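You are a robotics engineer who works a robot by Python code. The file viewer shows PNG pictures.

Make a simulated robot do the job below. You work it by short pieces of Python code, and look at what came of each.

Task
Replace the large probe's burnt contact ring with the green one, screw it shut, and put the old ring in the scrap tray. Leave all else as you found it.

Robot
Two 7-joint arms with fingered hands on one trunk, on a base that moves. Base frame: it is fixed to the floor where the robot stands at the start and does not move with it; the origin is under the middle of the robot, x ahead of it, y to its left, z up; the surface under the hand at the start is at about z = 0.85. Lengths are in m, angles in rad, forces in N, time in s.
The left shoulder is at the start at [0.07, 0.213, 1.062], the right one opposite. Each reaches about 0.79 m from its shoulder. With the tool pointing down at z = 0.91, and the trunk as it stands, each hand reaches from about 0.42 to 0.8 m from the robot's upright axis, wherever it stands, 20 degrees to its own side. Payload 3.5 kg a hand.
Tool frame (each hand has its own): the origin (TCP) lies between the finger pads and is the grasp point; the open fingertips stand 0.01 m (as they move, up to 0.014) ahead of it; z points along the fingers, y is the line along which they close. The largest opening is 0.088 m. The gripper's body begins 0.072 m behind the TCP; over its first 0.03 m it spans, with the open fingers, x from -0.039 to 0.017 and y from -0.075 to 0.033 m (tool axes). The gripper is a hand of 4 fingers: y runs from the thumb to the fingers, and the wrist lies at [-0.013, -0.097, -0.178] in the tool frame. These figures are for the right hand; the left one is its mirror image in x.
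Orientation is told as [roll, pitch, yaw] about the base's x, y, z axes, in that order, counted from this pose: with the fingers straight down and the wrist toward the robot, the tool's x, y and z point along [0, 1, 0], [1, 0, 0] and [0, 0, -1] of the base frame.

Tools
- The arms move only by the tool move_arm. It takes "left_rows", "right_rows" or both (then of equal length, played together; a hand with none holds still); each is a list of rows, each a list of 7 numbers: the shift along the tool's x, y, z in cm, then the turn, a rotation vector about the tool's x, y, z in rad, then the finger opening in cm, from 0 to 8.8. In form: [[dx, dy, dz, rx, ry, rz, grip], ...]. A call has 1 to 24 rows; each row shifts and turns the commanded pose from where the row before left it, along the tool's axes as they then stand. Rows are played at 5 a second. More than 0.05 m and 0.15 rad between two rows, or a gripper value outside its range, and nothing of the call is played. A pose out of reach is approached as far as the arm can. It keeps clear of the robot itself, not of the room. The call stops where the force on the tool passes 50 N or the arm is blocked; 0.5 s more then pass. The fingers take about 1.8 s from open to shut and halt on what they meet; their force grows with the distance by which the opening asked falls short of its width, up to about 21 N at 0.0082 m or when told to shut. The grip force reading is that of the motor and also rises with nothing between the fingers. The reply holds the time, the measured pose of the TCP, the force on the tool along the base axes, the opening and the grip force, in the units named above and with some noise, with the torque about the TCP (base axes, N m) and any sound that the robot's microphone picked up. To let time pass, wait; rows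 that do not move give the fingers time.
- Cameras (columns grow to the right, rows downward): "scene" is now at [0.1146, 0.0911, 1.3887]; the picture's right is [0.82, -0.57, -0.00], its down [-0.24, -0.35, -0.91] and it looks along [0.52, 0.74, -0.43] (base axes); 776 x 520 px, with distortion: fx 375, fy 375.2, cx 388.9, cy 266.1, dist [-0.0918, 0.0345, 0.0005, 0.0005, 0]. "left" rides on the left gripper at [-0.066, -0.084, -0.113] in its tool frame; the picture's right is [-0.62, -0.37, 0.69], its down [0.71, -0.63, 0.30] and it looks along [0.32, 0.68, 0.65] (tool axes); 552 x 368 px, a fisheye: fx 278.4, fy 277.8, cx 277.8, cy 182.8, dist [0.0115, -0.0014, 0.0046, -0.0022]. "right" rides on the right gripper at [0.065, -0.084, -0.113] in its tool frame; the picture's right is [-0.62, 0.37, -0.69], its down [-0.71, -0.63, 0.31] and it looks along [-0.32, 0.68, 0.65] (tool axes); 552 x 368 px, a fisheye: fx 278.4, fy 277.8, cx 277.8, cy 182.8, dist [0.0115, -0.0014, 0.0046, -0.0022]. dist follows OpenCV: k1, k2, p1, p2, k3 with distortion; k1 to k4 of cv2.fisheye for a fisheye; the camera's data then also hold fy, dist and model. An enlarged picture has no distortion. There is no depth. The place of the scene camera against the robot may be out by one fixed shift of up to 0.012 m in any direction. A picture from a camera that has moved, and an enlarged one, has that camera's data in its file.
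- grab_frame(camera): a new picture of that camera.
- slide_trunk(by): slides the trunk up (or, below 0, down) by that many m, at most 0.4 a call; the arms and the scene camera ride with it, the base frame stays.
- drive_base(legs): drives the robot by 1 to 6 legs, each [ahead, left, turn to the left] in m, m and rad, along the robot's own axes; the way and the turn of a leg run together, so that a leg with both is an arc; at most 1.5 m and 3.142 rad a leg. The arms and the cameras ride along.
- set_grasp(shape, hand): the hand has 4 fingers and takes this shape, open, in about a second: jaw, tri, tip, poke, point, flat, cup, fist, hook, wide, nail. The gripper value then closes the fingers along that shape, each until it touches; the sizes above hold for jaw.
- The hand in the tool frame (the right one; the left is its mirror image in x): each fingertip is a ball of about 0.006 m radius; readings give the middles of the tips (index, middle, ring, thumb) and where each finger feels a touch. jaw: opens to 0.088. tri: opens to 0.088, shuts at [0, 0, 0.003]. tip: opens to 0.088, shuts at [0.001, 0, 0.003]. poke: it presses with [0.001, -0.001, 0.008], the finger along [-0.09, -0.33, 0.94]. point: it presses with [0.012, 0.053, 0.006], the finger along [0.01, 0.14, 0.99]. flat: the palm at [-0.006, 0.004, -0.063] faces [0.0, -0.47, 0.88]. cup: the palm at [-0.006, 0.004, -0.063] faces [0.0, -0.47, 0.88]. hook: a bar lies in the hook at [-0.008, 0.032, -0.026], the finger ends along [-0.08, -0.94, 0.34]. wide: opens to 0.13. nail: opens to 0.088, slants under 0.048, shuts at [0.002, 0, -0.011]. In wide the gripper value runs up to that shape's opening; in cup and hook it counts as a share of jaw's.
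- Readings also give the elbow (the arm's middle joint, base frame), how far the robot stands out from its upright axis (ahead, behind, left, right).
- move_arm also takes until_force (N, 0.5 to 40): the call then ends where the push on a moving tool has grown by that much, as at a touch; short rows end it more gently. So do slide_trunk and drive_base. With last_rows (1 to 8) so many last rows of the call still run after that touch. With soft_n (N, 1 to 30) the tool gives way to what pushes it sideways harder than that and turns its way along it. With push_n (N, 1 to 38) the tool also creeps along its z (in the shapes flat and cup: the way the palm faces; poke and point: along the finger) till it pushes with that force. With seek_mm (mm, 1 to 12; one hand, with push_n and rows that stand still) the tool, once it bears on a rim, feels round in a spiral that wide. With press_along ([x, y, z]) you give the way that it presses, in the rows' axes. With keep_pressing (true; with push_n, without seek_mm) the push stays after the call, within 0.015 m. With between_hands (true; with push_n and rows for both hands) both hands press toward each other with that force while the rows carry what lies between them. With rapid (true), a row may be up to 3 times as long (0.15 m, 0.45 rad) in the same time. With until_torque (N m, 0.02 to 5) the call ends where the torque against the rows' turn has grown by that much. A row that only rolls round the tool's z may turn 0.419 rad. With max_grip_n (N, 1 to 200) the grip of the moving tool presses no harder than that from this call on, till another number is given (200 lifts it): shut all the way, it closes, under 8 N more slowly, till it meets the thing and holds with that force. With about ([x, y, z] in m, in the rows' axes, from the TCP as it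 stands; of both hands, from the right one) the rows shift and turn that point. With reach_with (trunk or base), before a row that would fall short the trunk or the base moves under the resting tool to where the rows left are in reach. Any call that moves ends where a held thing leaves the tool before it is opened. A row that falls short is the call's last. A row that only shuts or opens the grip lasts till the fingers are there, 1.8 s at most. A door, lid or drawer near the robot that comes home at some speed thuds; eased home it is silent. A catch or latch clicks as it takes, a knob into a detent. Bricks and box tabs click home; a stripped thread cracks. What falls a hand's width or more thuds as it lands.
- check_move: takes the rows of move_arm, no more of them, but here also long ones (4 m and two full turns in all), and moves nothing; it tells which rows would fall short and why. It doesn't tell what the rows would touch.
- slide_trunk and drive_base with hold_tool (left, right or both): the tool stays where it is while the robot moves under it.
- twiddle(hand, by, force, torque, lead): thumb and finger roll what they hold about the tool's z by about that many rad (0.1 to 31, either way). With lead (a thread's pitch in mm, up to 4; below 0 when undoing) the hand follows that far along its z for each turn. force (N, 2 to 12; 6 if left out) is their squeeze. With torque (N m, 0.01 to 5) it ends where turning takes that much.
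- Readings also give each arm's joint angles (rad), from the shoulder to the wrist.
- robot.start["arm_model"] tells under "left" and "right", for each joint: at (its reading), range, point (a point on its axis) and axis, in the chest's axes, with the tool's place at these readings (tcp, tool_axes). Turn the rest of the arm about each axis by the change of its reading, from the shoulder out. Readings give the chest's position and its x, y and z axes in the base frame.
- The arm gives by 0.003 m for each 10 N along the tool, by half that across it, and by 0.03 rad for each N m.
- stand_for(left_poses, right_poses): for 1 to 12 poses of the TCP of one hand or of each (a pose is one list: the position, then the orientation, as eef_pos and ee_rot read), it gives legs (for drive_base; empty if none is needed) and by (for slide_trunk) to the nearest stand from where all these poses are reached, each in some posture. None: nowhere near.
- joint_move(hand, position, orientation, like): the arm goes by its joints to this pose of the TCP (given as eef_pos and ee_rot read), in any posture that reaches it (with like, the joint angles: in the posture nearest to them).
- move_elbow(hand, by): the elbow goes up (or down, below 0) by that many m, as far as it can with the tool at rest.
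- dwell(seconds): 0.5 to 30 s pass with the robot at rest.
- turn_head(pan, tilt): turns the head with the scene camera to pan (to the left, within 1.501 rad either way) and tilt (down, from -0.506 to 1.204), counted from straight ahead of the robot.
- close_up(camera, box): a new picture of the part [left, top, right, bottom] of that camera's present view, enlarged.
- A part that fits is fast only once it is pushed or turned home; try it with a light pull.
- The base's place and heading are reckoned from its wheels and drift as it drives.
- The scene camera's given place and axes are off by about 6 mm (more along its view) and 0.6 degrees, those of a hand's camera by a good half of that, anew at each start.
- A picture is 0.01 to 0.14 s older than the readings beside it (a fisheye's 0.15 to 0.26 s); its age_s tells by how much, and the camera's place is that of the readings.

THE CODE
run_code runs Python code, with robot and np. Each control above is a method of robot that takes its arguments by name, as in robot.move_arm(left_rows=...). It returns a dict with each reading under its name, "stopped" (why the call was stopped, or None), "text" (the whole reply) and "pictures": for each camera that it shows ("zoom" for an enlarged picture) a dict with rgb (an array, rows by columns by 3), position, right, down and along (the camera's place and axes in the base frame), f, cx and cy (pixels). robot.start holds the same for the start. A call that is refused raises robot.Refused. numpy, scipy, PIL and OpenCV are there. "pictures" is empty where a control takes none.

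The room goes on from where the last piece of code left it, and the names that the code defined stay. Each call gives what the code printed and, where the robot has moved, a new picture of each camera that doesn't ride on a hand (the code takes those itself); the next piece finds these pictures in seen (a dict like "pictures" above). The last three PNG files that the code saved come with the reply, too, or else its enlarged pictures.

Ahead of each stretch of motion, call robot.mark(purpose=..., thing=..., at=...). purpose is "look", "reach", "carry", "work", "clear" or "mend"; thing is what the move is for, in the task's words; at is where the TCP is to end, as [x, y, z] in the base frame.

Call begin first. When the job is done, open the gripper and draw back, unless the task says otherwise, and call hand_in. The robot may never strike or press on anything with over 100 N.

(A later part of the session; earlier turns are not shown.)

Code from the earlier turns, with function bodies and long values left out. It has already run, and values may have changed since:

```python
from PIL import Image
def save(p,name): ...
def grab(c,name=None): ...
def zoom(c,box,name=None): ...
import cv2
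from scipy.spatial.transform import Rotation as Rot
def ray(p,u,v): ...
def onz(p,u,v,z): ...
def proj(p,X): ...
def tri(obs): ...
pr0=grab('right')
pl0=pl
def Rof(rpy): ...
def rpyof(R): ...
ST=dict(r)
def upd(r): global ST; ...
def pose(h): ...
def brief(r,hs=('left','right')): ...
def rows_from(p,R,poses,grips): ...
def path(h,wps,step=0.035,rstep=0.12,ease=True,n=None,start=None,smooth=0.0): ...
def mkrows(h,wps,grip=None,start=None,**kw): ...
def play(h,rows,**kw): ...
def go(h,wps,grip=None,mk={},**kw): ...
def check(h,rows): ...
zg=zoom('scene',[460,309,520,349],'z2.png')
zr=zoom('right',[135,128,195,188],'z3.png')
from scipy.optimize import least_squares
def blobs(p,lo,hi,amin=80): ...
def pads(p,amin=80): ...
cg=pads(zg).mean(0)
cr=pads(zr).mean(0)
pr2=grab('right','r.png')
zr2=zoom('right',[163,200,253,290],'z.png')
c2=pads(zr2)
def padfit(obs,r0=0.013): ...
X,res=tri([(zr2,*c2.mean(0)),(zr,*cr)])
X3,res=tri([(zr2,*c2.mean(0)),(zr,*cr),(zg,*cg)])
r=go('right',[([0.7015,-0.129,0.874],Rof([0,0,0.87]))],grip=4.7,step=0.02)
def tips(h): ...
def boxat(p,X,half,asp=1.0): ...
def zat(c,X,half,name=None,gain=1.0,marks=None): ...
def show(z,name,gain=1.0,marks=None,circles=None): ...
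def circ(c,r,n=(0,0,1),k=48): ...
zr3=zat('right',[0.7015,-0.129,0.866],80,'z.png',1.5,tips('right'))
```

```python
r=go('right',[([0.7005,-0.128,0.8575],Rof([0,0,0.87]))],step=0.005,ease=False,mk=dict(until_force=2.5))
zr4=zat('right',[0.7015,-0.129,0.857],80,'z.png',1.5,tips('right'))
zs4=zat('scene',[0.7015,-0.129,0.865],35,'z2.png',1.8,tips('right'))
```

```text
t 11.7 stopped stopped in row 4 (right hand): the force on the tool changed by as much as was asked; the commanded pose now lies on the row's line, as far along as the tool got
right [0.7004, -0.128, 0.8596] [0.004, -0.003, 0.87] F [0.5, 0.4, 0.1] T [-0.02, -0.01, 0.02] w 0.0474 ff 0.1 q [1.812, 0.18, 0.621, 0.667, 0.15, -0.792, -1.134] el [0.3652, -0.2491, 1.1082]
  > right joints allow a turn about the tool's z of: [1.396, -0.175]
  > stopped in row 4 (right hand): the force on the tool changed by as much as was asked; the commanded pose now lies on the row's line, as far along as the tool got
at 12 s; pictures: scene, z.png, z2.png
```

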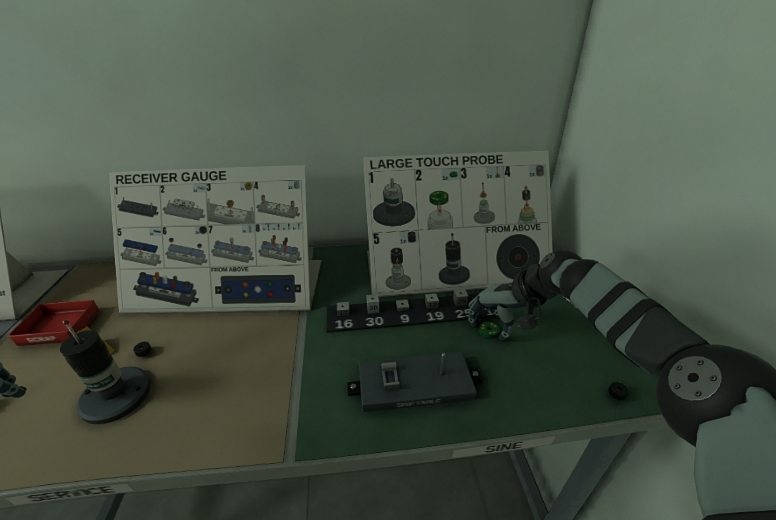

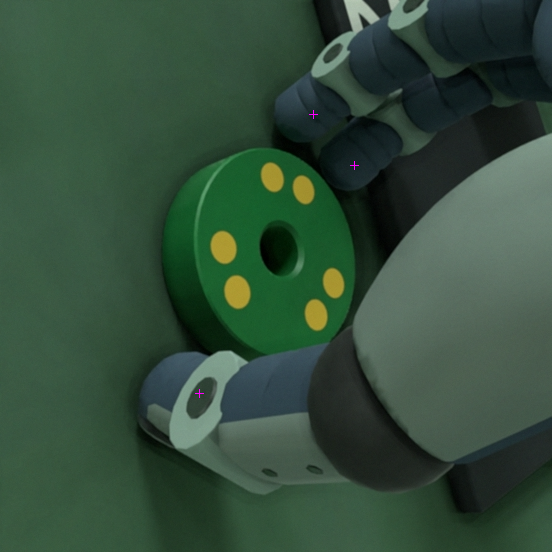

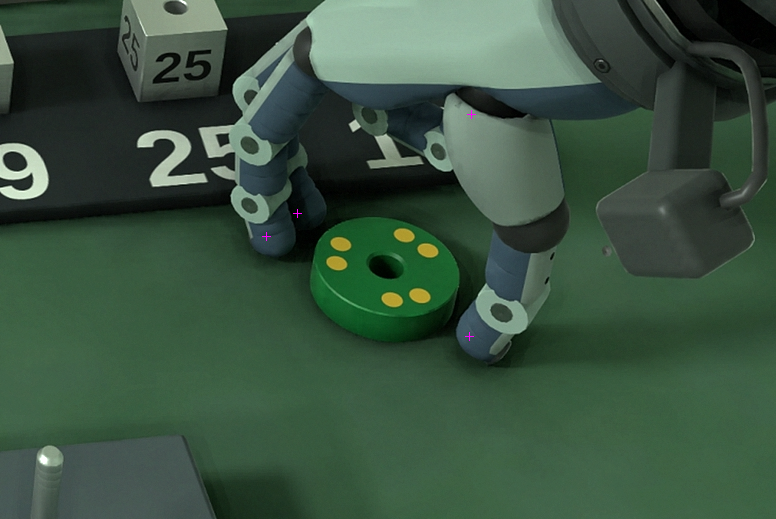

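```python
r=play('right',[[0,0,-0.03,0,0,0,4.7],[0,0,0,0,0,0,2.0]],max_grip_n=8); brief(r,('right',)); print(r['right_fingertips'])
zr5=zat('right',[0.7015,-0.129,0.857],80,'z.png',1.5,tips('right'))
```

```text
t 13.3 stopped None
right [0.7011, -0.128, 0.8588] [0.004, -0.003, 0.87] F [0.6, 0.5, 0.8] T [0.0, -0.03, -0.02] w 0.0322 ff 8.3 q [1.808, 0.178, 0.621, 0.658, 0.148, -0.798, -1.134] el [0.36, -0.2503, 1.1093]
  > right_touch: [[0.007, 0.0181, 0.0028], [-0.0062, 0.0176, 0.0033], -, [0.0004, -0.0179, 0.0031]]
  > right joints allow a turn about the tool's z of: [1.396, -0.175]
[[0.0087, 0.0218, 0.0028], [-0.0073, 0.0224, 0.0024], [-0.0212, -0.0058, -0.0495], [-0.0004, -0.0223, 0.0026]]
at 13 s; pictures: scene, z.png
```

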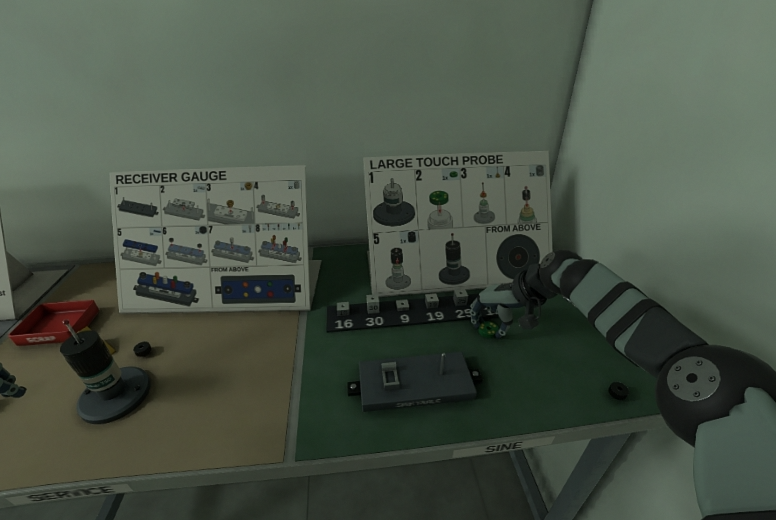

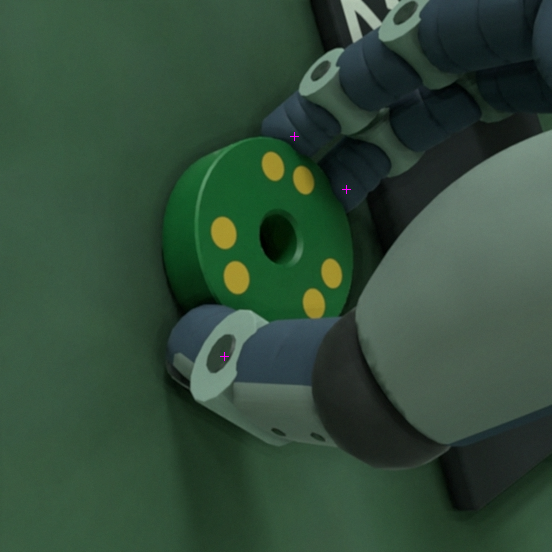

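```python
AM=robot.start['arm_model']
def fk(h,q):
    m=AM[h]; R=np.eye(3); t=np.zeros(3); pts=[]
    for i in range(7):
        a=np.array(m['axis'][i]);a/=np.linalg.norm(a); c=np.array(m['point'][i])
        pts.append(R@c+t)
        Ri=Rot.from_rotvec(a*(q[i]-m['at'][i])).as_matrix()
        t=R@(c-Ri@c)+t; R=R@Ri
    return R@np.array(m['tcp'])+t, R@np.array(m['tool_axes']).T, np.array(pts)
p,R,pts=fk('right',ST['right_joint angles']); print(p+ST['chest position'],rpyof(R),pts[3]+ST['chest position'])
def ik(h,p,R,q0):
    lo,hi=np.array(AM[h]['range']).T; mid=(lo+hi)/2
    def f(q):
        a,B,_=fk(h,q)
        return np.r_[(a-p)*100,Rot.from_matrix(R.T@B).as_rotvec()*20,0.05*((q-mid)/(hi-lo)*2)**3,0.02*(q-q0)]
    s=least_squares(f,np.clip(q0,lo+.06,hi-.06),bounds=(lo+.05,hi-.05),max_nfev=40)
    e=np.linalg.norm(s.fun[:6]); return s.x,e
qs=np.array([2.3,0.2,0.7,1.3,0.7,-0.6,-0.7])
for x,y in ((0.52,0),(0.57,0),(0.62,0)):
  for dz in (0,0.1,0.2):
    q0,e=ik('right',np.array([x,y,0.96-1.061-dz]),Rof([0,0,0.4]),qs); out=[]
    for sg in (1,-1):
        q=q0; last=None
        for yaw in 0.4+sg*np.arange(0,2.6,0.15):
            q,e=ik('right',np.array([x,y,0.96-1.061-dz]),Rof([0,0,yaw]),q)
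            if e>0.1: break
            last=yaw
        out.append(last)
    print(x,y,dz,out,q0.round(2),fk('right',q0)[2][3])
```

```text
[ 0.7008 -0.1295  0.8641] [ 0.0004 -0.0096  0.8697] [ 0.3624 -0.2499  1.1089]
0.52 0 0 [np.float64(2.8), np.float64(-0.65)] [ 2.34  0.22  1.03  1.76  0.81 -0.08 -0.37] [ 0.2891 -0.255   0.1934]
0.52 0 0.1 [np.float64(2.9499999999999997), np.float64(-0.7999999999999999)] [ 2.13  0.2   0.96  1.8   0.73  0.17 -0.38] [ 0.3262 -0.2492  0.1417]
0.52 0 0.2 [np.float64(2.65), np.float64(-0.7999999999999999)] [ 1.89  0.15  0.86  1.72  0.6   0.36 -0.45] [ 0.3537 -0.2368  0.0762]
0.57 0 0 [np.float64(2.1999999999999997), np.float64(-0.65)] [ 2.26  0.16  0.99  1.52  0.77 -0.16 -0.5 ] [ 0.3053 -0.2384  0.1762]
0.57 0 0.1 [np.float64(2.1999999999999997), np.float64(-0.65)] [ 2.06  0.16  0.94  1.56  0.68  0.07 -0.51] [ 0.336  -0.2385  0.1247]
0.57 0 0.2 [np.float64(2.05), np.float64(-0.65)] [ 1.84  0.12  0.86  1.49  0.56  0.23 -0.58] [ 0.358  -0.2291  0.0603]
0.62 0 0 [np.float64(1.6), np.float64(-0.35)] [ 2.17  0.07  0.94  1.23  0.74 -0.27 -0.63] [ 0.3212 -0.2131  0.1543]
0.62 0 0.1 [np.float64(1.6), np.float64(-0.4999999999999999)] [ 1.98  0.09  0.92  1.28  0.66 -0.06 -0.64] [ 0.3462 -0.2191  0.1026]
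0.62 0 0.2 [np.float64(1.6), np.float64(-0.9499999999999998)] [ 1.75  0.07  0.89  1.2   0.56  0.08 -0.71] [ 0.3623 -0.2134  0.0364]
at 13 s; pictures: none, as the robot has not moved
```

```python
def toolpts(p,h):
    """camera picture -> same picture with pose given in the tool frame"""
    t,R=pose(h); q=dict(p); q['position']=R.T@(np.array(p['position'])-t)
    for k in('right','down','along'): q[k]=R.T@np.array(p[k])
    return q
zr5t=toolpts(zr5,'right'); print(pads(zr5))
robot.mark(purpose="carry",thing="green contact ring",at=[0.47,-0.22,0.93])
r=go('right',[([0.70,-0.129,0.90],None),([0.64,-0.16,0.935],None),([0.47,-0.22,0.93],Rof([0,0,0.75]))],smooth=0.8,step=0.035)
print(r['right_fingertips'],r['stands out'])
```

```text
[[272.5615 165.8274]
 [302.8791 179.7604]
 [223.2527 232.4391]
 [331.1446 272.8839]
 [236.1522 277.1821]
 [313.4133 302.8781]]
t 16.0 stopped None
right [0.47, -0.2218, 0.9291] [-0.002, -0.003, 0.749] F [-0.5, -0.1, -0.2] T [0.01, -0.01, 0.01] w 0.0323 ff 7.8 q [2.719, 0.845, 0.367, 2.079, 0.415, -0.276, -1.145] el [0.1778, -0.4267, 1.237]
  > right_touch: [[0.0066, 0.0175, 0.0034], [-0.0056, 0.0177, 0.0027], -, [0.0012, -0.0184, 0.0019]]
  > right joints allow a turn about the tool's z of: [3.316, -2.967]
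[[0.007, 0.022, 0.0024], [-0.0073, 0.0224, 0.0024], [-0.0212, -0.0049, -0.055], [-0.0004, -0.0223, 0.0026]] [0.517, 0.265, 0.529, 0.505]
at 16 s; pictures: scene
```

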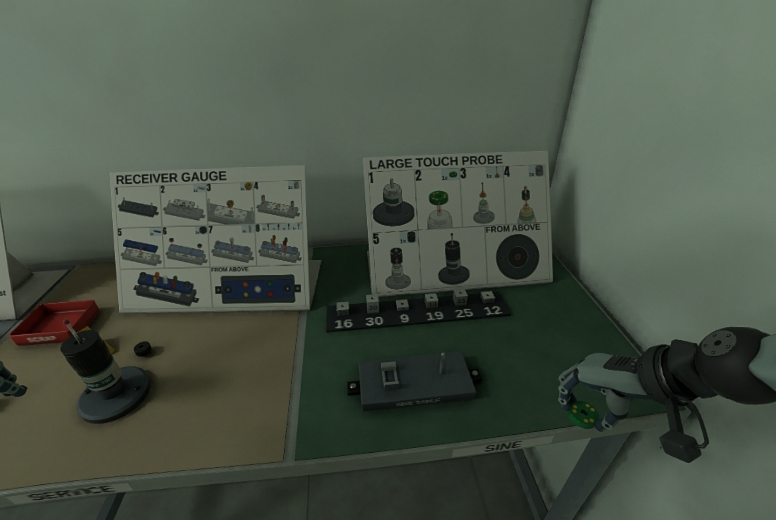

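```python
robot.mark(purpose="carry",thing="green contact ring",at=[0.462,0.28,1.03])
r=upd(robot.slide_trunk(by=0.10)); print(r['stopped'])
r=upd(robot.drive_base(legs=[[-0.0035,0.397,0.219]])); brief(r); print(r['robot x, y, heading'],r['stands out'],r['chest position'])
r=upd(robot.turn_head(pan=0.1,tilt=0.8))
```

```text
None
t 20.9 stopped None
left [0.1594, 0.9155, 1.1321] [-0.002, 0.002, 0.219] F [0.1, 0.0, 0.3] T [0.0, 0.02, -0.02] w 0.0873 ff 0.1 q [2.894, 0.054, -1.421, 2.072, -1.058, -0.497, -0.632] el [0.039, 0.6725, 1.4472]
right [0.4595, 0.278, 1.0294] [-0.003, -0.002, 0.969] F [0.0, 0.3, -0.2] T [0.01, -0.01, -0.01] w 0.0322 ff 8.1 q [2.716, 0.853, 0.384, 2.073, 0.433, -0.284, -1.147] el [0.22, 0.0122, 1.3352]
  > right_touch: [[0.0056, 0.0178, 0.0039], [-0.0061, 0.0183, 0.0025], -, [0.0015, -0.0176, 0.0028]]
[-0.0447, 0.3897, 0.221] [0.517, 0.265, 0.53, 0.505] [-0.0447, 0.3928, 1.1596]
at 22 s; pictures: scene
```

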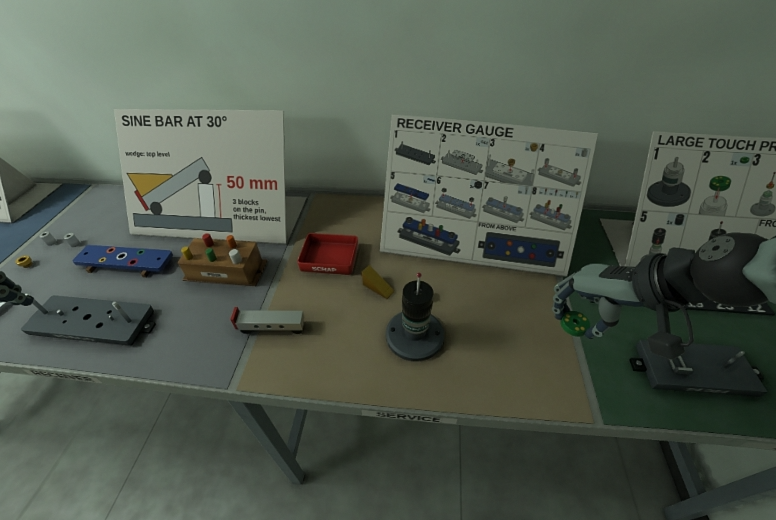

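```python
s3=seen['scene']
zsA=zat('scene',[0.482,0.512,0.93],52,'z1.png',1.6)
pr3=grab('right','r.png')
zrA=zat('right',[0.482,0.512,0.93],85,'z2.png',1.6)
```

```text
at 22 s; pictures: z1.png, r.png, z2.png
```

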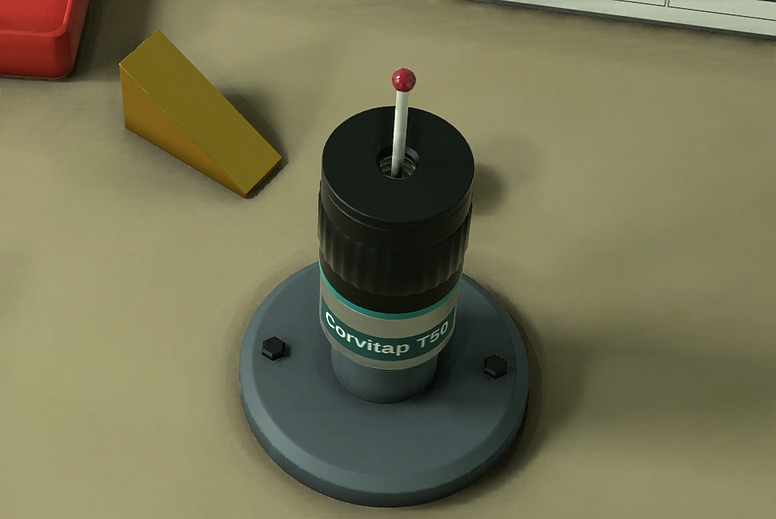

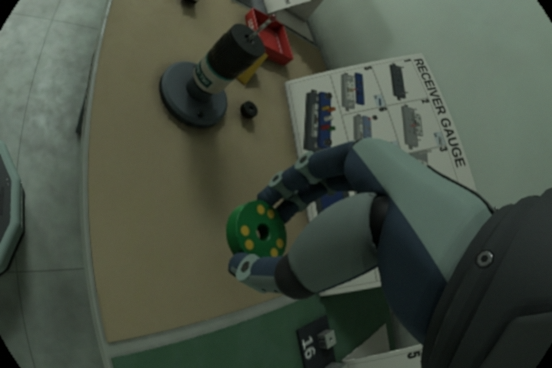

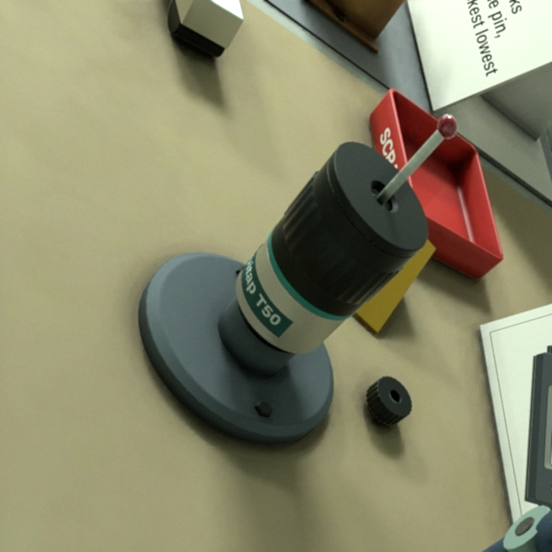

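```python
ball,res=tri([(zsA,403.5,79.5),(zrA,447.5,126)]); print('ball',ball,res)
top,res=tri([(zsA,398,162),(zrA,384.5,196.5)]); print('cap top',top,res)
print('bolt',tri([(zsA,495,365),(zrA,264,408)]))
print('nut',onz(zrA,395,397,0.862),'wedge',onz(zsA,247,198,.85),onz(zsA,286,163,.85),onz(zsA,127,127,.85))
print('cap r',[np.linalg.norm(onz(zsA,u,v,top[2])-onz(zsA,398,162,top[2])) for u,v in[(322,158),(474,168),(400,106)]])
print('ball d', 24/zsA['f']*np.linalg.norm(ball-zsA['position']),'stem',10.5/zsA['f']*np.linalg.norm(ball-zsA['position']),'hole',43/zsA['f']*np.linalg.norm(top-zsA['position']))
ax=top[:2]
C=[([*ax,top[2]],0.0245),([*ax,top[2]-0.055],0.0245),([*ax,0.85],0.0555),([*ax,top[2]-0.085],0.0245)]
show(zsA,'z1.png',1.6,circles=C); show(zrA,'z2.png',1.6,circles=C)
```

```text
ball [0.4847 0.5115 1.0206] [0.0008 0.0008]
cap top [0.4849 0.5111 0.9807] [0.0011 0.0011]
bolt (array([0.4934, 0.4698, 0.8694]), array([0.001, 0.001]))
nut [0.5881 0.5291 0.862 ] wedge [0.5536 0.5874 0.85  ] [0.5767 0.5778 0.85  ] [0.5745 0.6488 0.85  ]
cap r [np.float64(0.025128248451815514), np.float64(0.02503285706199038), np.float64(0.024899231024560285)]
ball d 0.007597732894976873 stem 0.0033240081415523816 hole 0.014305110160559503
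at 22 s; pictures: z1.png, z2.png
```

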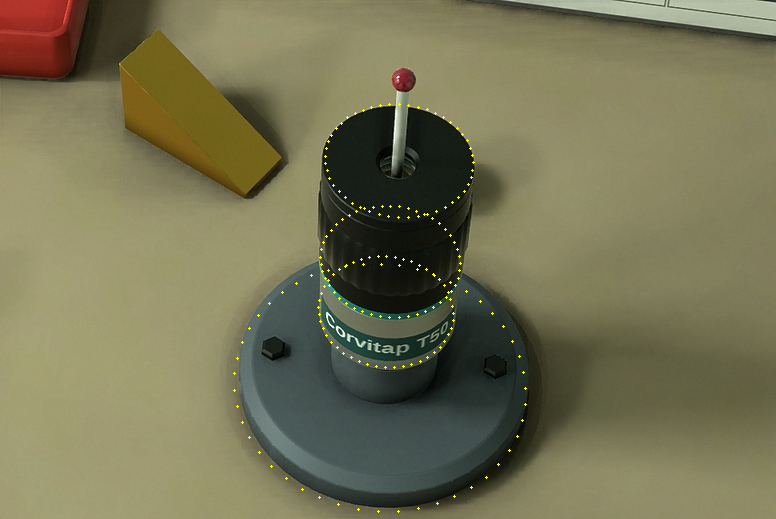

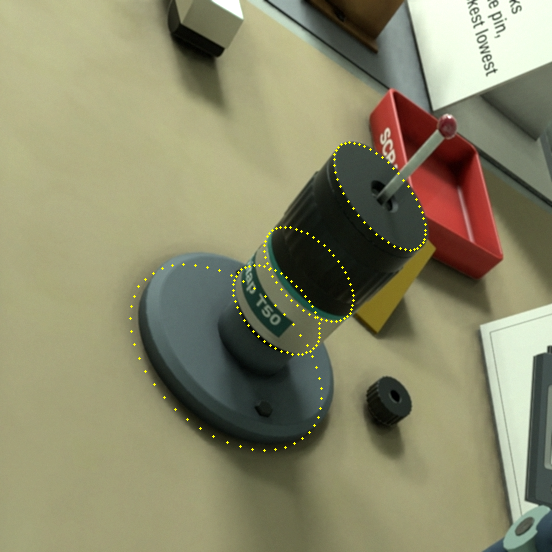

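```python
HD=0.221
A=np.array([0.485,0.511])
def L(dx,dy,z):
    c,s=np.cos(HD),np.sin(HD); return np.array([A[0]+c*dx-s*dy,A[1]+s*dx+c*dy,z])
def Li(X):
    c,s=np.cos(HD),np.sin(HD); d=np.array(X)[:2]-A; return np.array([c*d[0]+s*d[1],-s*d[0]+c*d[1]])
def Y(y): return Rof([0,0,HD+y])
for n,(u,v,z) in dict(bar1=(303,333,.85),bar2=(303,312,.87),tray1=(298,262,.88),tray2=(351,266,.88),tray3=(358,236,.88),tray4=(308,233,.88),edge1=(240,394,.85),edge2=(600,425,.85),card1=(381,253,.85),card2=(567,275,.85),wedge=(388,298,.85)).items():
    print(n,Li(onz(s3,u,v,z)))
for y0,y1 in ((-1.8,0.6),(-2.2,0.8),(-2.6,0.4)):
    rows=mkrows('left',[(L(0,0,1.06),Y(y0)),(L(0,0,0.97),None)],step=0.1,rstep=0.3,ease=False)
    rows+=[[0,0,0,0,0,-(y1-y0)/8,7]]*8
    print(y0,y1,len(rows)); check('left',rows)
```

```text
bar1 [-0.0155  0.2115]
bar2 [0.019 0.217]
tray1 [0.1414 0.2584]
tray2 [0.1409 0.1427]
tray3 [0.237  0.1429]
tray4 [0.2363 0.2605]
edge1 [-0.1489  0.2883]
edge2 [-0.1452 -0.3102]
card1 [0.2172 0.088 ]
card2 [ 0.1891 -0.3294]
wedge [0.0864 0.0586]
-1.8 0.6 15
every row is in reach
left fingertips at the last pose, as now bent (base frame): [[0.521, 0.543, 0.969], [0.512, 0.553, 0.968], [0.501, 0.563, 0.971], [0.45, 0.474, 0.97]]
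-2.2 0.8 17
left hand would fall short: row 8 (row 8: the arm would meet the robot's body; short by 0.024 m and 0.105 rad; another posture of the arm reaches the last pose; with reach_with the robot looks for a place from which the rows are in reach)
left fingertips at the last pose, as now bent (base frame): [[0.514, 0.55, 0.969], [0.503, 0.558, 0.968], [0.491, 0.565, 0.971], [0.458, 0.468, 0.97]]
-2.6 0.4 18
left hand would fall short: row 8 (row 8: the arm would meet the robot's body; short by 0.022 m and 0.105 rad; another posture of the arm reaches the last pose; with reach_with the robot looks for a place from which the rows are in reach)
left fingertips at the last pose, as now bent (base frame): [[0.527, 0.535, 0.969], [0.52, 0.547, 0.968], [0.511, 0.559, 0.971], [0.444, 0.482, 0.97]]
at 22 s; pictures: scene
```

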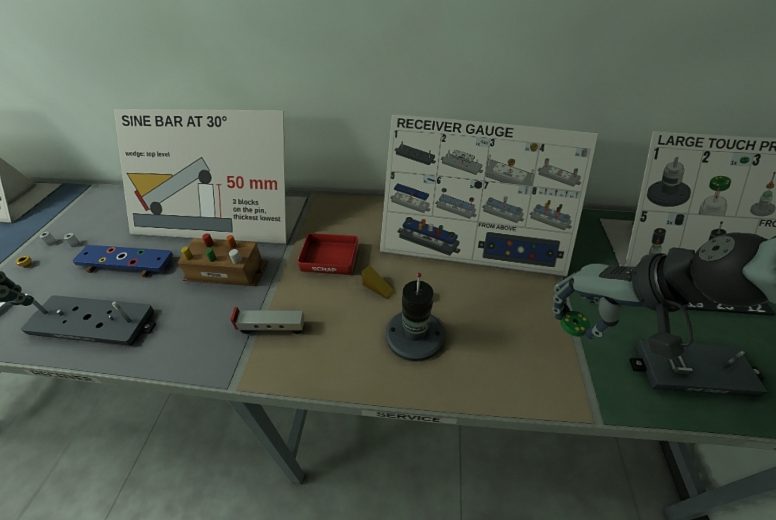

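```python
robot.mark(purpose="reach",thing="probe cap",at=list(map(float,L(0,0,0.969))))
r=upd(robot.set_grasp(shape='tri',hand='left'))
r=go('left',[(L(-0.02,0.07,1.085),Y(-1.5)),(L(0,0,1.045),Y(-1.8))],grip=7.0,smooth=1.5,step=0.042,rstep=0.13)
print(r['left_fingertips'])
pl2=grab('left','l.png')
zlB=zat('left',[*A,0.99],75,'z1.png',1.6,tips('left'))
zsB=zat('scene',[*A,1.02],52,'z2.png',1.6,tips('left'))
```

```text
t 26.6 stopped None
left [0.4866, 0.5088, 1.0451] [-0.007, 0.005, -1.578] F [0.3, -0.1, 0.0] T [0.04, 0.03, 0.0] w 0.0692 ff 0.1 q [2.073, -0.066, 0.119, 0.85, -1.18, -0.953, -0.602] el [0.2469, 0.6503, 1.2794]
  > right_touch: [[0.0072, 0.0185, 0.0025], [-0.0059, 0.0178, 0.0029], -, [0.0004, -0.0181, 0.0024]]
  > left joints allow a turn about the tool's z of: [0.175, -0.524]
[[-0.0071, 0.0405, 0.0033], [0.0069, 0.0404, 0.0031], [0.0211, -0.006, -0.0468], [0.0003, -0.0423, 0.0016]]
at 27 s; pictures: scene, l.png, z1.png, z2.png
```

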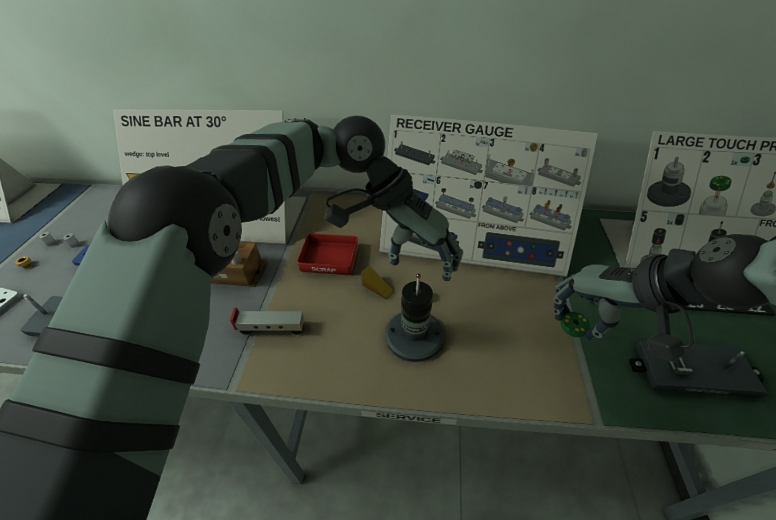

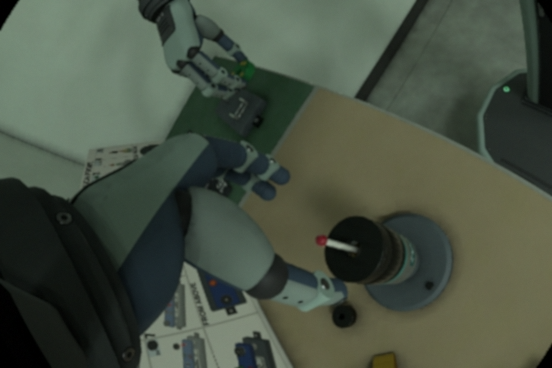

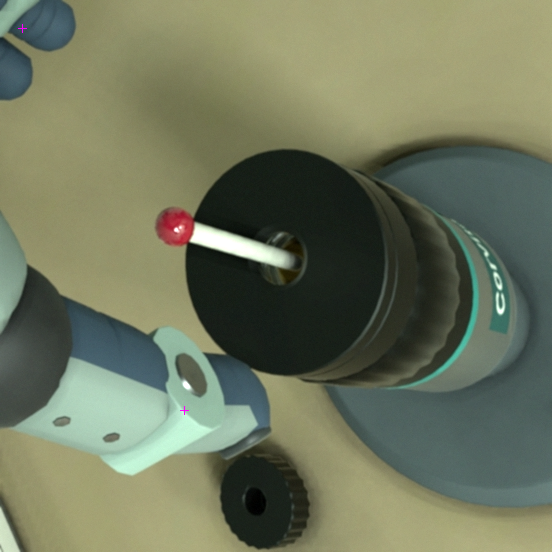

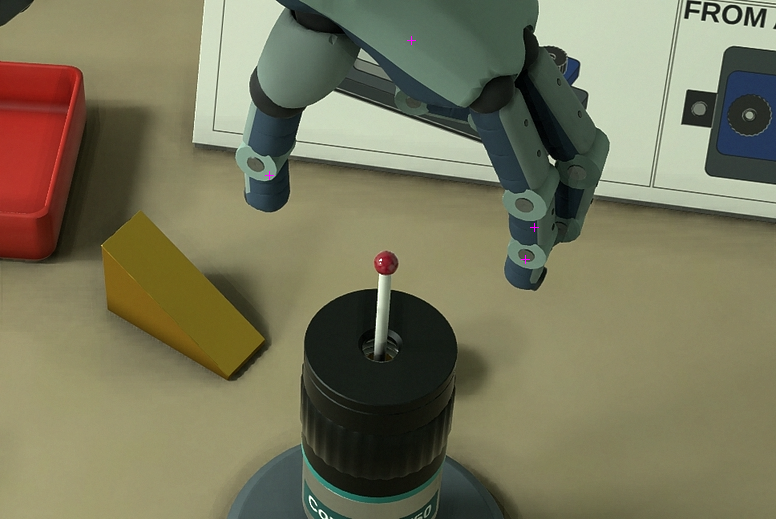

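```python
print(proj(zsB,tips('left')),proj(zlB,tips('left')))
zrB=zat('right',[*A,1.03],75,'z3.png',1.6,tips('left'))
print(proj(zrB,tips('left')))
print(tri([(zsB,386,263),(zlB,174.5,227)]),tri([(zsB,380.5,346.5),(zlB,282.5,258)]))
print(tri([(zrA,447.5,126),(zlB,174.5,227)]),tri([(zrA,384.5,196.5),(zlB,282.5,258)]))
zs=zat('scene',tips('left')[[0,1,3]].mean(0),26,'z2.png',2,tips('left'))
r=robot.grab_frame(camera='left'); print(r['text'])
```

```text
[[524.5322 259.117 ]
 [534.4187 226.664 ]
 [410.6235  39.6886]
 [269.0401 175.1473]] [[  21.922    27.5007]
 [ -18.3854   74.2165]
 [-224.1902  254.6113]
 [ 184.0165  409.6239]]
[[297.8307 125.9193]
 [331.7447 156.973 ]
 [484.4321 -44.7214]
 [304.5245 -35.98  ]]
(array([0.4857, 0.5122, 1.0171]), array([0.001, 0.001])) (array([0.4858, 0.5122, 0.9755]), array([0.0015, 0.0015]))
(array([0.4851, 0.5137, 1.0196]), array([0.0014, 0.0014])) (array([0.4853, 0.5142, 0.979 ]), array([0.0019, 0.0019]))
taken
at 27 s; pictures: z3.png, z2.png
```

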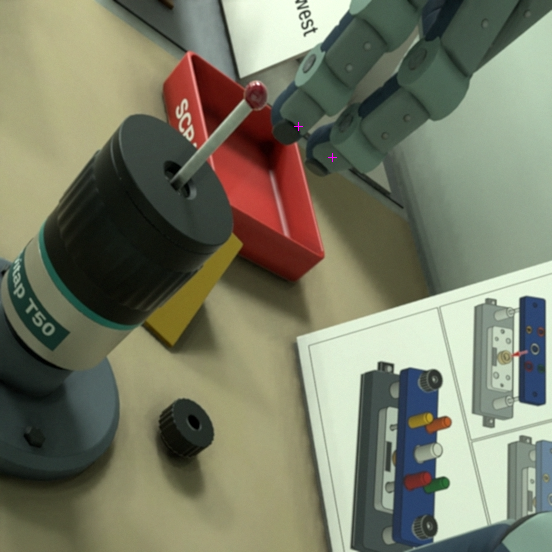

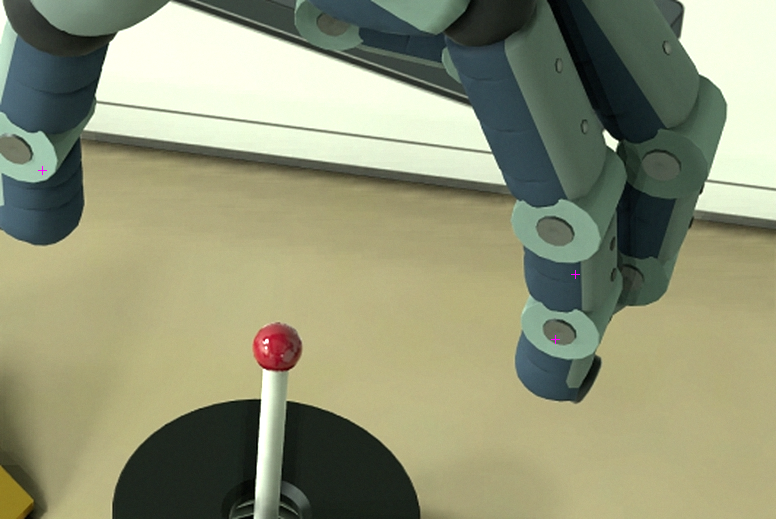

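```python
zlBt=toolpts(zlB,'left'); STB=dict(ST)
A=np.array([0.4853,0.5122])
r=go('left',[(L(0,0,0.99),Y(-1.8))],step=0.022)
r=go('left',[(L(0,0,0.972),Y(-1.8))],step=0.005,ease=False,mk=dict(until_force=3))
zlC=zat('left',[*A,0.995],90,'z1.png',1.6,tips('left'))
zsC=zat('scene',[*A,1.0],40,'z2.png',1.8,tips('left'))
zrC=zat('right',[*A,1.0],60,'z3.png',1.6,tips('left'))
```

```text
t 28.8 stopped None
left [0.4829, 0.5136, 0.9919] [0.003, -0.002, -1.578] F [-0.4, 0.7, -0.2] T [0.0, 0.0, 0.03] w 0.0692 ff 0.0 q [2.033, -0.119, -0.024, 0.946, -1.162, -0.773, -0.728] el [0.253, 0.637, 1.267]
  > right_touch: [[0.0069, 0.0184, 0.0033], [-0.0056, 0.0175, 0.0029], -, [0.0014, -0.0183, 0.0021]]
  > left joints allow a turn about the tool's z of: [0.175, -0.698]
t 30.1 stopped None
left [0.4852, 0.5114, 0.9716] [0.003, -0.002, -1.578] F [-0.8, -0.2, -0.3] T [0.0, -0.02, -0.01] w 0.0692 ff 0.1 q [1.993, -0.131, -0.038, 0.935, -1.141, -0.747, -0.757] el [0.2558, 0.6403, 1.2574]
  > right_touch: [[0.0078, 0.0186, 0.0033], [-0.0062, 0.0171, 0.0025], -, [0.0008, -0.018, 0.002]]
  > left joints allow a turn about the tool's z of: [0.175, -0.698]
at 30 s; pictures: scene, z1.png, z2.png, z3.png
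```

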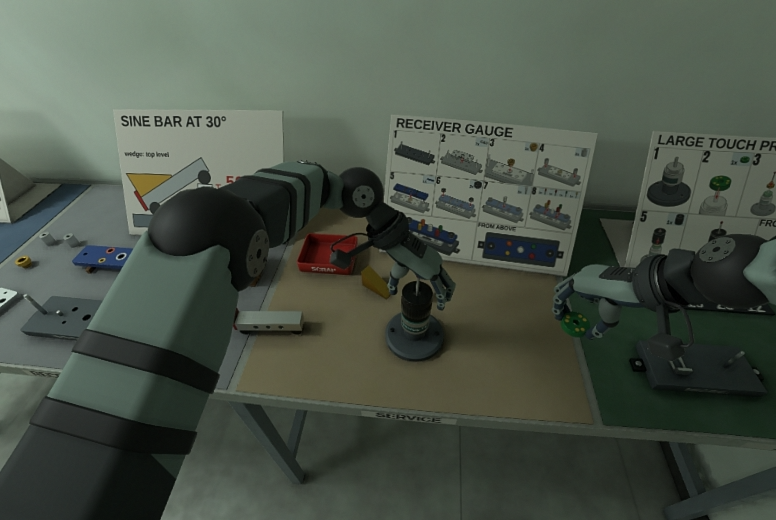

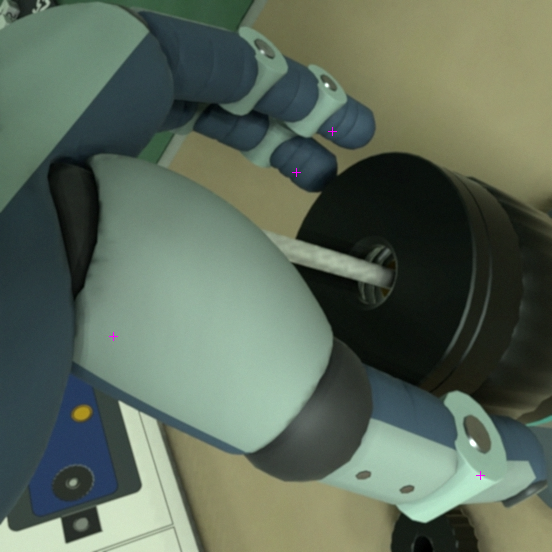

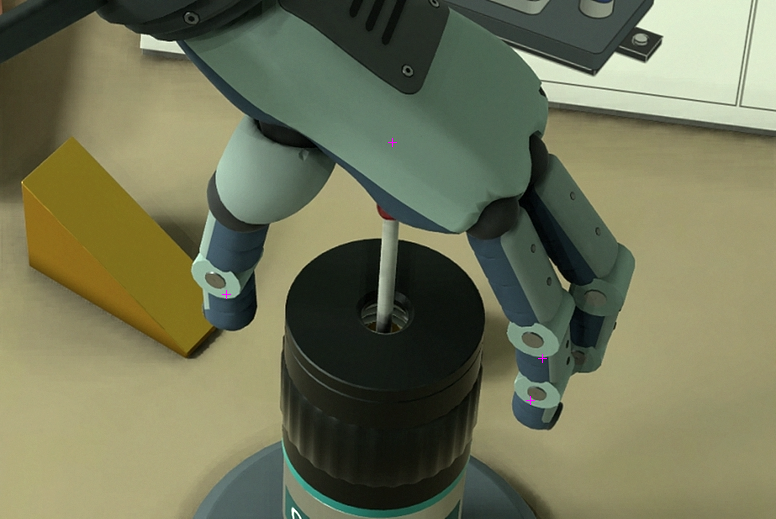

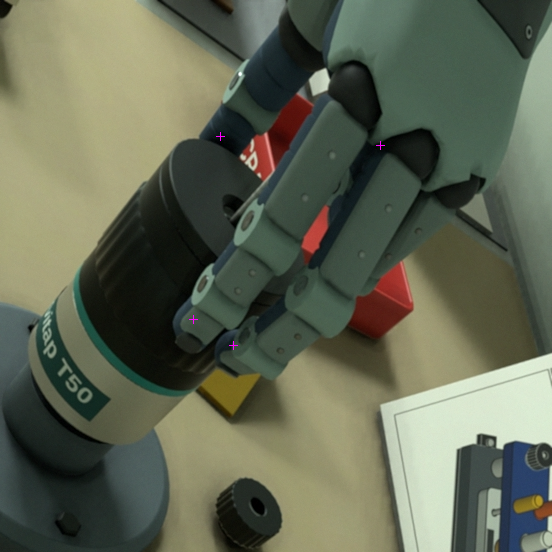

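```python
zlCt=toolpts(zlC,'left'); STC=dict(ST)
print(zlBt['position'],zlCt['position'],zr5t['position'],toolpts(zrC,'right')['position'])
print(grab('left')['position'],grab('left')['position'],grab('left')['along'],grab('left')['along'])
robot.mark(purpose="work",thing="probe cap",at=list(map(float,L(0,0,0.972))))
r=play('left',[[0,0,0,0,0,0,3.5],[0,0,0,0,0,0,3.5],[0,0,0,0,0,0,3.5]],max_grip_n=20); brief(r,('left',)); print(r['left_fingertips'])
```

```text
[-0.0658 -0.0867 -0.1121] [-0.0645 -0.084  -0.1114] [ 0.0663 -0.0844 -0.1132] [ 0.0634 -0.0835 -0.1123]
[0.421  0.5961 1.0826] [0.421  0.5961 1.0826] [ 0.322  -0.6864 -0.6521] [ 0.322  -0.6864 -0.6521]
t 31.8 stopped None
left [0.4845, 0.5126, 0.9701] [0.003, -0.002, -1.578] F [-1.2, 1.0, 0.1] T [0.05, 0.0, -0.01] w 0.04 ff 14.6 q [1.993, -0.129, -0.038, 0.935, -1.141, -0.747, -0.756] el [0.2558, 0.6403, 1.2574]
  > left_mean force: [-0.33, 0.65, -0.04]
  > left_touch: [[-0.0063, 0.0235, 0.0031], [0.0076, 0.0242, 0.0033], -, [0.0007, -0.0258, 0.003]]
  > right_mean force: [-0.12, -0.04, -0.24]
  > right_touch: [[0.0074, 0.0178, 0.003], [-0.0065, 0.0177, 0.0035], -, [0.0013, -0.0175, 0.0021]]
  > left joints allow a turn about the tool's z of: [0.175, -0.698]
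[[-0.0066, 0.0261, 0.0037], [0.0073, 0.0282, 0.003], [0.02, -0.0068, -0.0516], [0.0001, -0.029, 0.0027]]
at 32 s; pictures: scene
```

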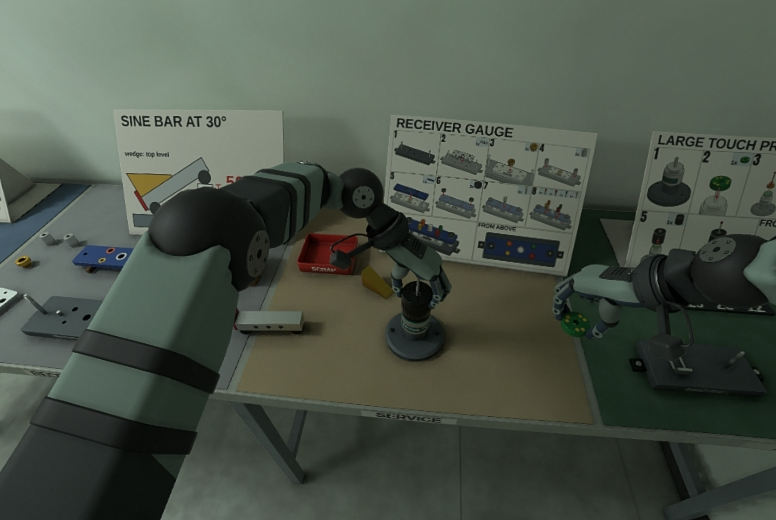

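```python
print(grab('left')['position'],grab('left')['along'])
zlD=zat('left',[*A,0.972],75,'z1.png',1.6,tips('left'))
zsD=zat('scene',[*A,0.98],30,'z2.png',2.0,tips('left'))
zrD=zat('right',[*A,0.98],45,'z3.png',1.8,tips('left'))
def camR(p): return np.array([p['right'],p['down'],p['along']]).T
MNT={'left':[],'right':[]}
def logm(p,h,st=None):
    st=st or ST; t,R=np.array(st[h+'_eef_pos']),Rof(st[h+'_ee_rot'])
    MNT[h].append((R.T@(np.array(p['position'])-t),R.T@camR(p)))
logm(zlB,'left',STB);logm(zlC,'left',STC);logm(zlD,'left');logm(pl0,'left',robot.start);logm(pr0,'right',robot.start)
logm(zrB,'right',STB);logm(zrC,'right',STC);logm(zrD,'right');MNT['right'].append((zr5t['position'],camR(zr5t)))
for h in MNT:
    print(np.array([m[0] for m in MNT[h]])); Rm=Rot.from_matrix([m[1] for m in MNT[h]]); print((Rm.mean().inv()*Rm).as_rotvec())
```

```text
[0.4214 0.597  1.084 ] [ 0.3217 -0.6865 -0.6521]
[[-0.0658 -0.0867 -0.1121]
 [-0.0645 -0.084  -0.1114]
 [-0.0634 -0.0837 -0.1143]
 [-0.0652 -0.0847 -0.1132]]
[[-0.0007 -0.0012  0.0003]
 [-0.0005  0.0006 -0.0013]
 [-0.0002  0.0007  0.0005]
 [ 0.0015 -0.0001  0.0005]]
[[ 0.0645 -0.0854 -0.1129]
 [ 0.0648 -0.0829 -0.1135]
 [ 0.0634 -0.0835 -0.1123]
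 [ 0.0635 -0.0834 -0.1123]
 [ 0.0663 -0.0844 -0.1132]]
[[ 0.0003  0.0006  0.0007]
 [ 0.0011 -0.0007  0.0007]
 [-0.0003 -0.0009 -0.0009]
 [-0.0004 -0.0006 -0.0011]
 [-0.0007  0.0016  0.0006]]
at 32 s; pictures: z1.png, z2.png, z3.png
```

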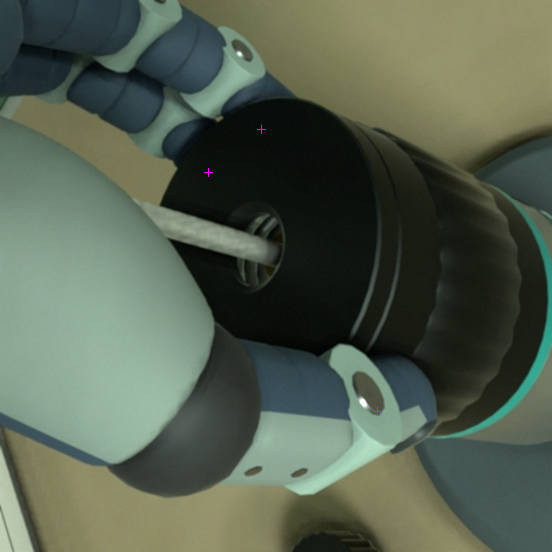

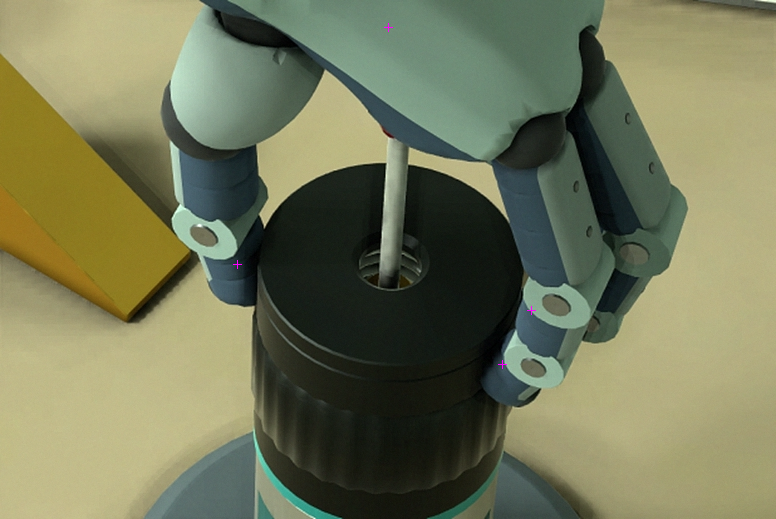

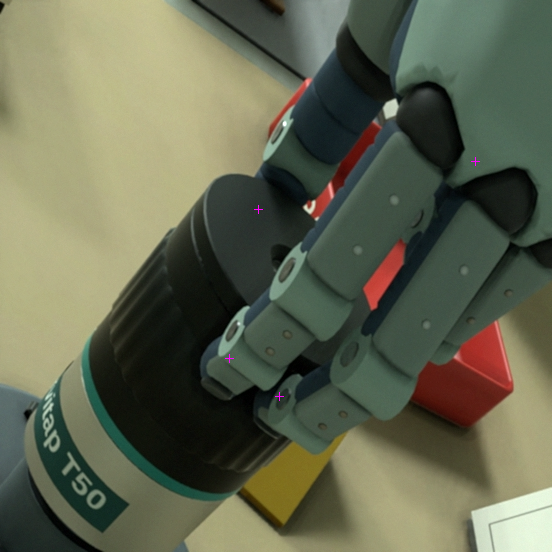

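```python
for p in (zrA,zrB,zrC,zrD): print(p['position'],p['along'])
for p in (zsA,zsB,zsC,zsD): print(p['position'],p['along'])
for p in (zlB,zlC,zlD): print(p['position'],p['along'])
print(onz(zlB,282.5,258,0.976),onz(zlC,371,272,0.976),onz(zlD,255,246,0.976))
print(tri([(zlB,282.5,258),(zlC,371,272)]))
```

```text
[0.3576 0.2469 1.1427] [ 0.6556  0.3817 -0.6516]
[0.3582 0.2452 1.1421] [ 0.6548  0.3832 -0.6515]
[0.3595 0.2439 1.1407] [ 0.655   0.3819 -0.652 ]
[0.3593 0.2442 1.1409] [ 0.6552  0.3818 -0.6518]
[0.0936 0.4316 1.4497] [ 0.6595  0.2188 -0.7191]
[0.0958 0.4304 1.4506] [ 0.6584  0.2194 -0.72  ]
[0.0962 0.4304 1.4505] [ 0.6582  0.2194 -0.7202]
[0.0958 0.4309 1.4506] [ 0.6584  0.2191 -0.72  ]
[0.4222 0.5954 1.1581] [ 0.3167 -0.6823 -0.6589]
[0.421  0.5961 1.0826] [ 0.322  -0.6864 -0.6521]
[0.4214 0.597  1.084 ] [ 0.3217 -0.6865 -0.6521]
[0.4843 0.5136 0.976 ] [0.4823 0.5138 0.976 ] [0.4849 0.5116 0.976 ]
(array([0.4849, 0.5116, 0.9726]), array([0.0008, 0.0008]))
at 32 s; pictures: none, as the robot has not moved
```

```python
def turnrows(tot,n,g,lead=0.2,ease=True):
    w=np.ones(n)
    if ease and n>=4: w[0]=.55;w[-1]=.55
    w=w/w.sum()*tot
    return [[0,0,float(a*lead/(2*np.pi)),0,0,float(a),g] for a in w]
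r=play('left',[[0,0,0,0,0,0,2.0]]+turnrows(-0.8,5,2.0)+[[0,0,0,0,0,0,2.0]]*2,about=[0.001,-0.0005,0],max_grip_n=25); brief(r,('left',)); print(r['left_fingertips'])
zlE=zat('left',[*A,0.972],75,'z1.png',1.6)
zsE=zat('scene',[*A,0.965],30,'z2.png',2.0)
```

```text
t 33.6 stopped None
left [0.4874, 0.5122, 0.9709] [0.002, -0.002, -0.781] F [2.3, 1.8, 0.8] T [-0.01, 0.03, 0.02] w 0.038 ff 20.4 q [2.353, -0.209, 0.056, 1.595, -0.559, -0.194, -0.52] el [0.2095, 0.6026, 1.3428]
  > left_mean force: [2.0, 1.0, 0.03]
  > left_touch: [[-0.0063, 0.0234, 0.0034], [0.008, 0.024, 0.0027], -, [-0.003, -0.0247, 0.0034]]
  > right_mean force: [-0.29, -0.13, 0.12]
  > right_touch: [[0.0065, 0.0185, 0.0032], [-0.0056, 0.018, 0.0024], -, [0.0006, -0.0181, 0.0016]]
  > left joints allow a turn about the tool's z of: [1.047, -0.349]
[[-0.0071, 0.0265, 0.0022], [0.0074, 0.0267, 0.0026], [0.0204, -0.0036, -0.0543], [-0.0026, -0.0288, 0.0025]]
at 34 s; pictures: scene, z1.png, z2.png
```

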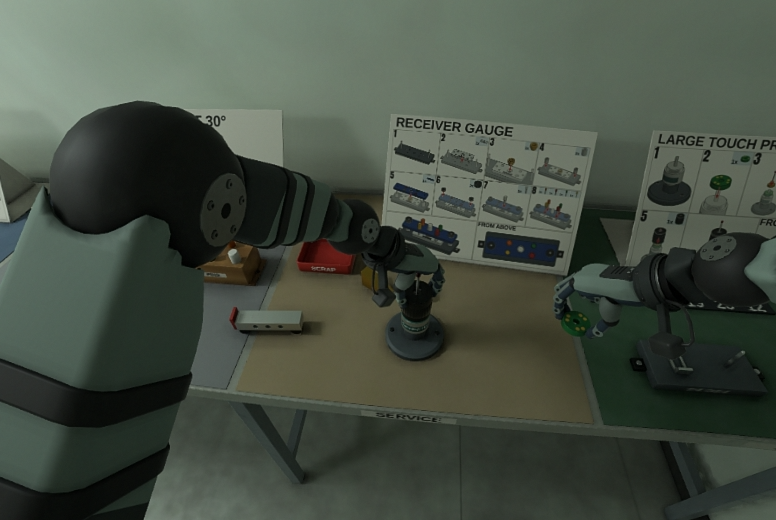

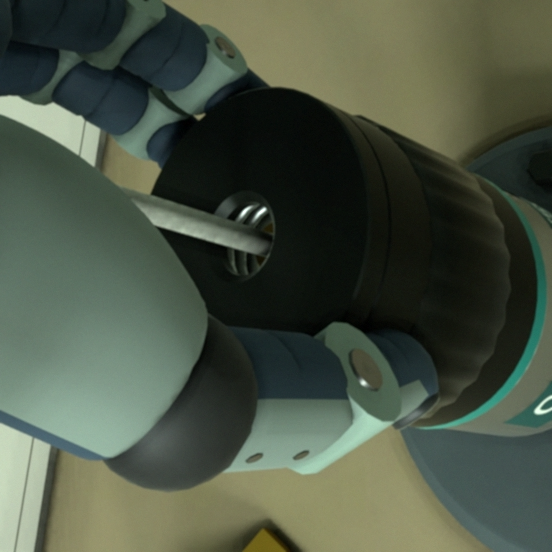

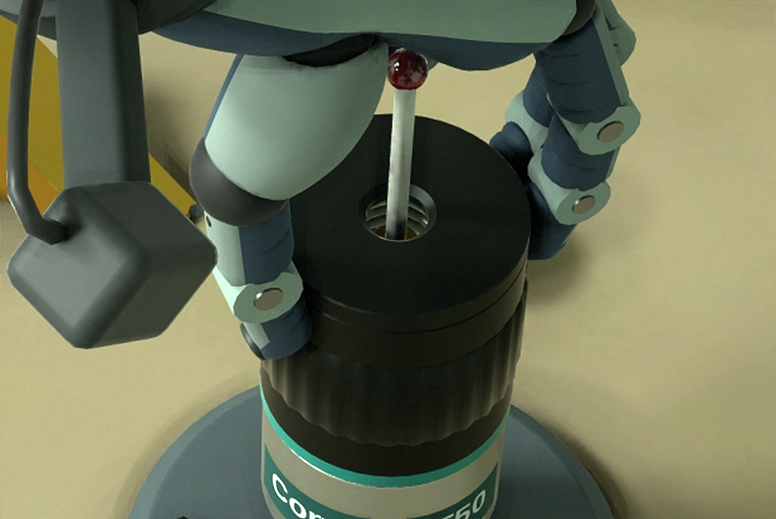

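```python
rows=turnrows(-1.6,6,2.0)+[[0,0,0,0,0,0,2.0]]*2
c=robot.check_move(left_rows=rows)['text']; print(c)
if c.startswith('every'):
    r=play('left',rows,about=[0.0,-0.0005,0]); brief(r,('left',)); print(r['left_fingertips'])
    zlF=zat('left',[*A,0.972],75,'z1.png',1.6)
    zrF=zat('right',[*A,0.95],45,'z3.png',1.8)
```

```text
every row is in reach
left fingertips at the last pose, as now bent (base frame): [[0.51, 0.527, 0.968], [0.499, 0.537, 0.968], [0.468, 0.523, 1.026], [0.47, 0.489, 0.968]]
t 35.4 stopped None
left [0.4879, 0.5113, 0.9718] [-0.01, -0.002, 0.828] F [5.5, 0.8, -2.0] T [0.05, -0.03, -0.05] w 0.0377 ff 20.9 q [2.211, -0.304, 0.806, 1.407, 1.145, -0.241, 0.623] el [0.2257, 0.5559, 1.3068]
  > left_mean force: [4.91, 0.78, -0.65]
  > left_touch: [[-0.0077, 0.0241, 0.0031], [0.0059, 0.0266, 0.0034], -, [-0.001, -0.0236, 0.0028]]
  > right_mean force: [0.15, 0.16, -0.44]
  > right_touch: [[0.007, 0.0181, 0.0026], [-0.006, 0.0172, 0.0026], -, [0.001, -0.0186, 0.0024]]
  > left joints allow a turn about the tool's z of: [3.142, 0.0]
[[-0.0081, 0.0273, 0.0025], [0.0071, 0.0282, 0.0033], [0.0204, -0.0036, -0.0543], [-0.0009, -0.0275, 0.0034]]
at 35 s; pictures: scene, z1.png, z3.png
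```

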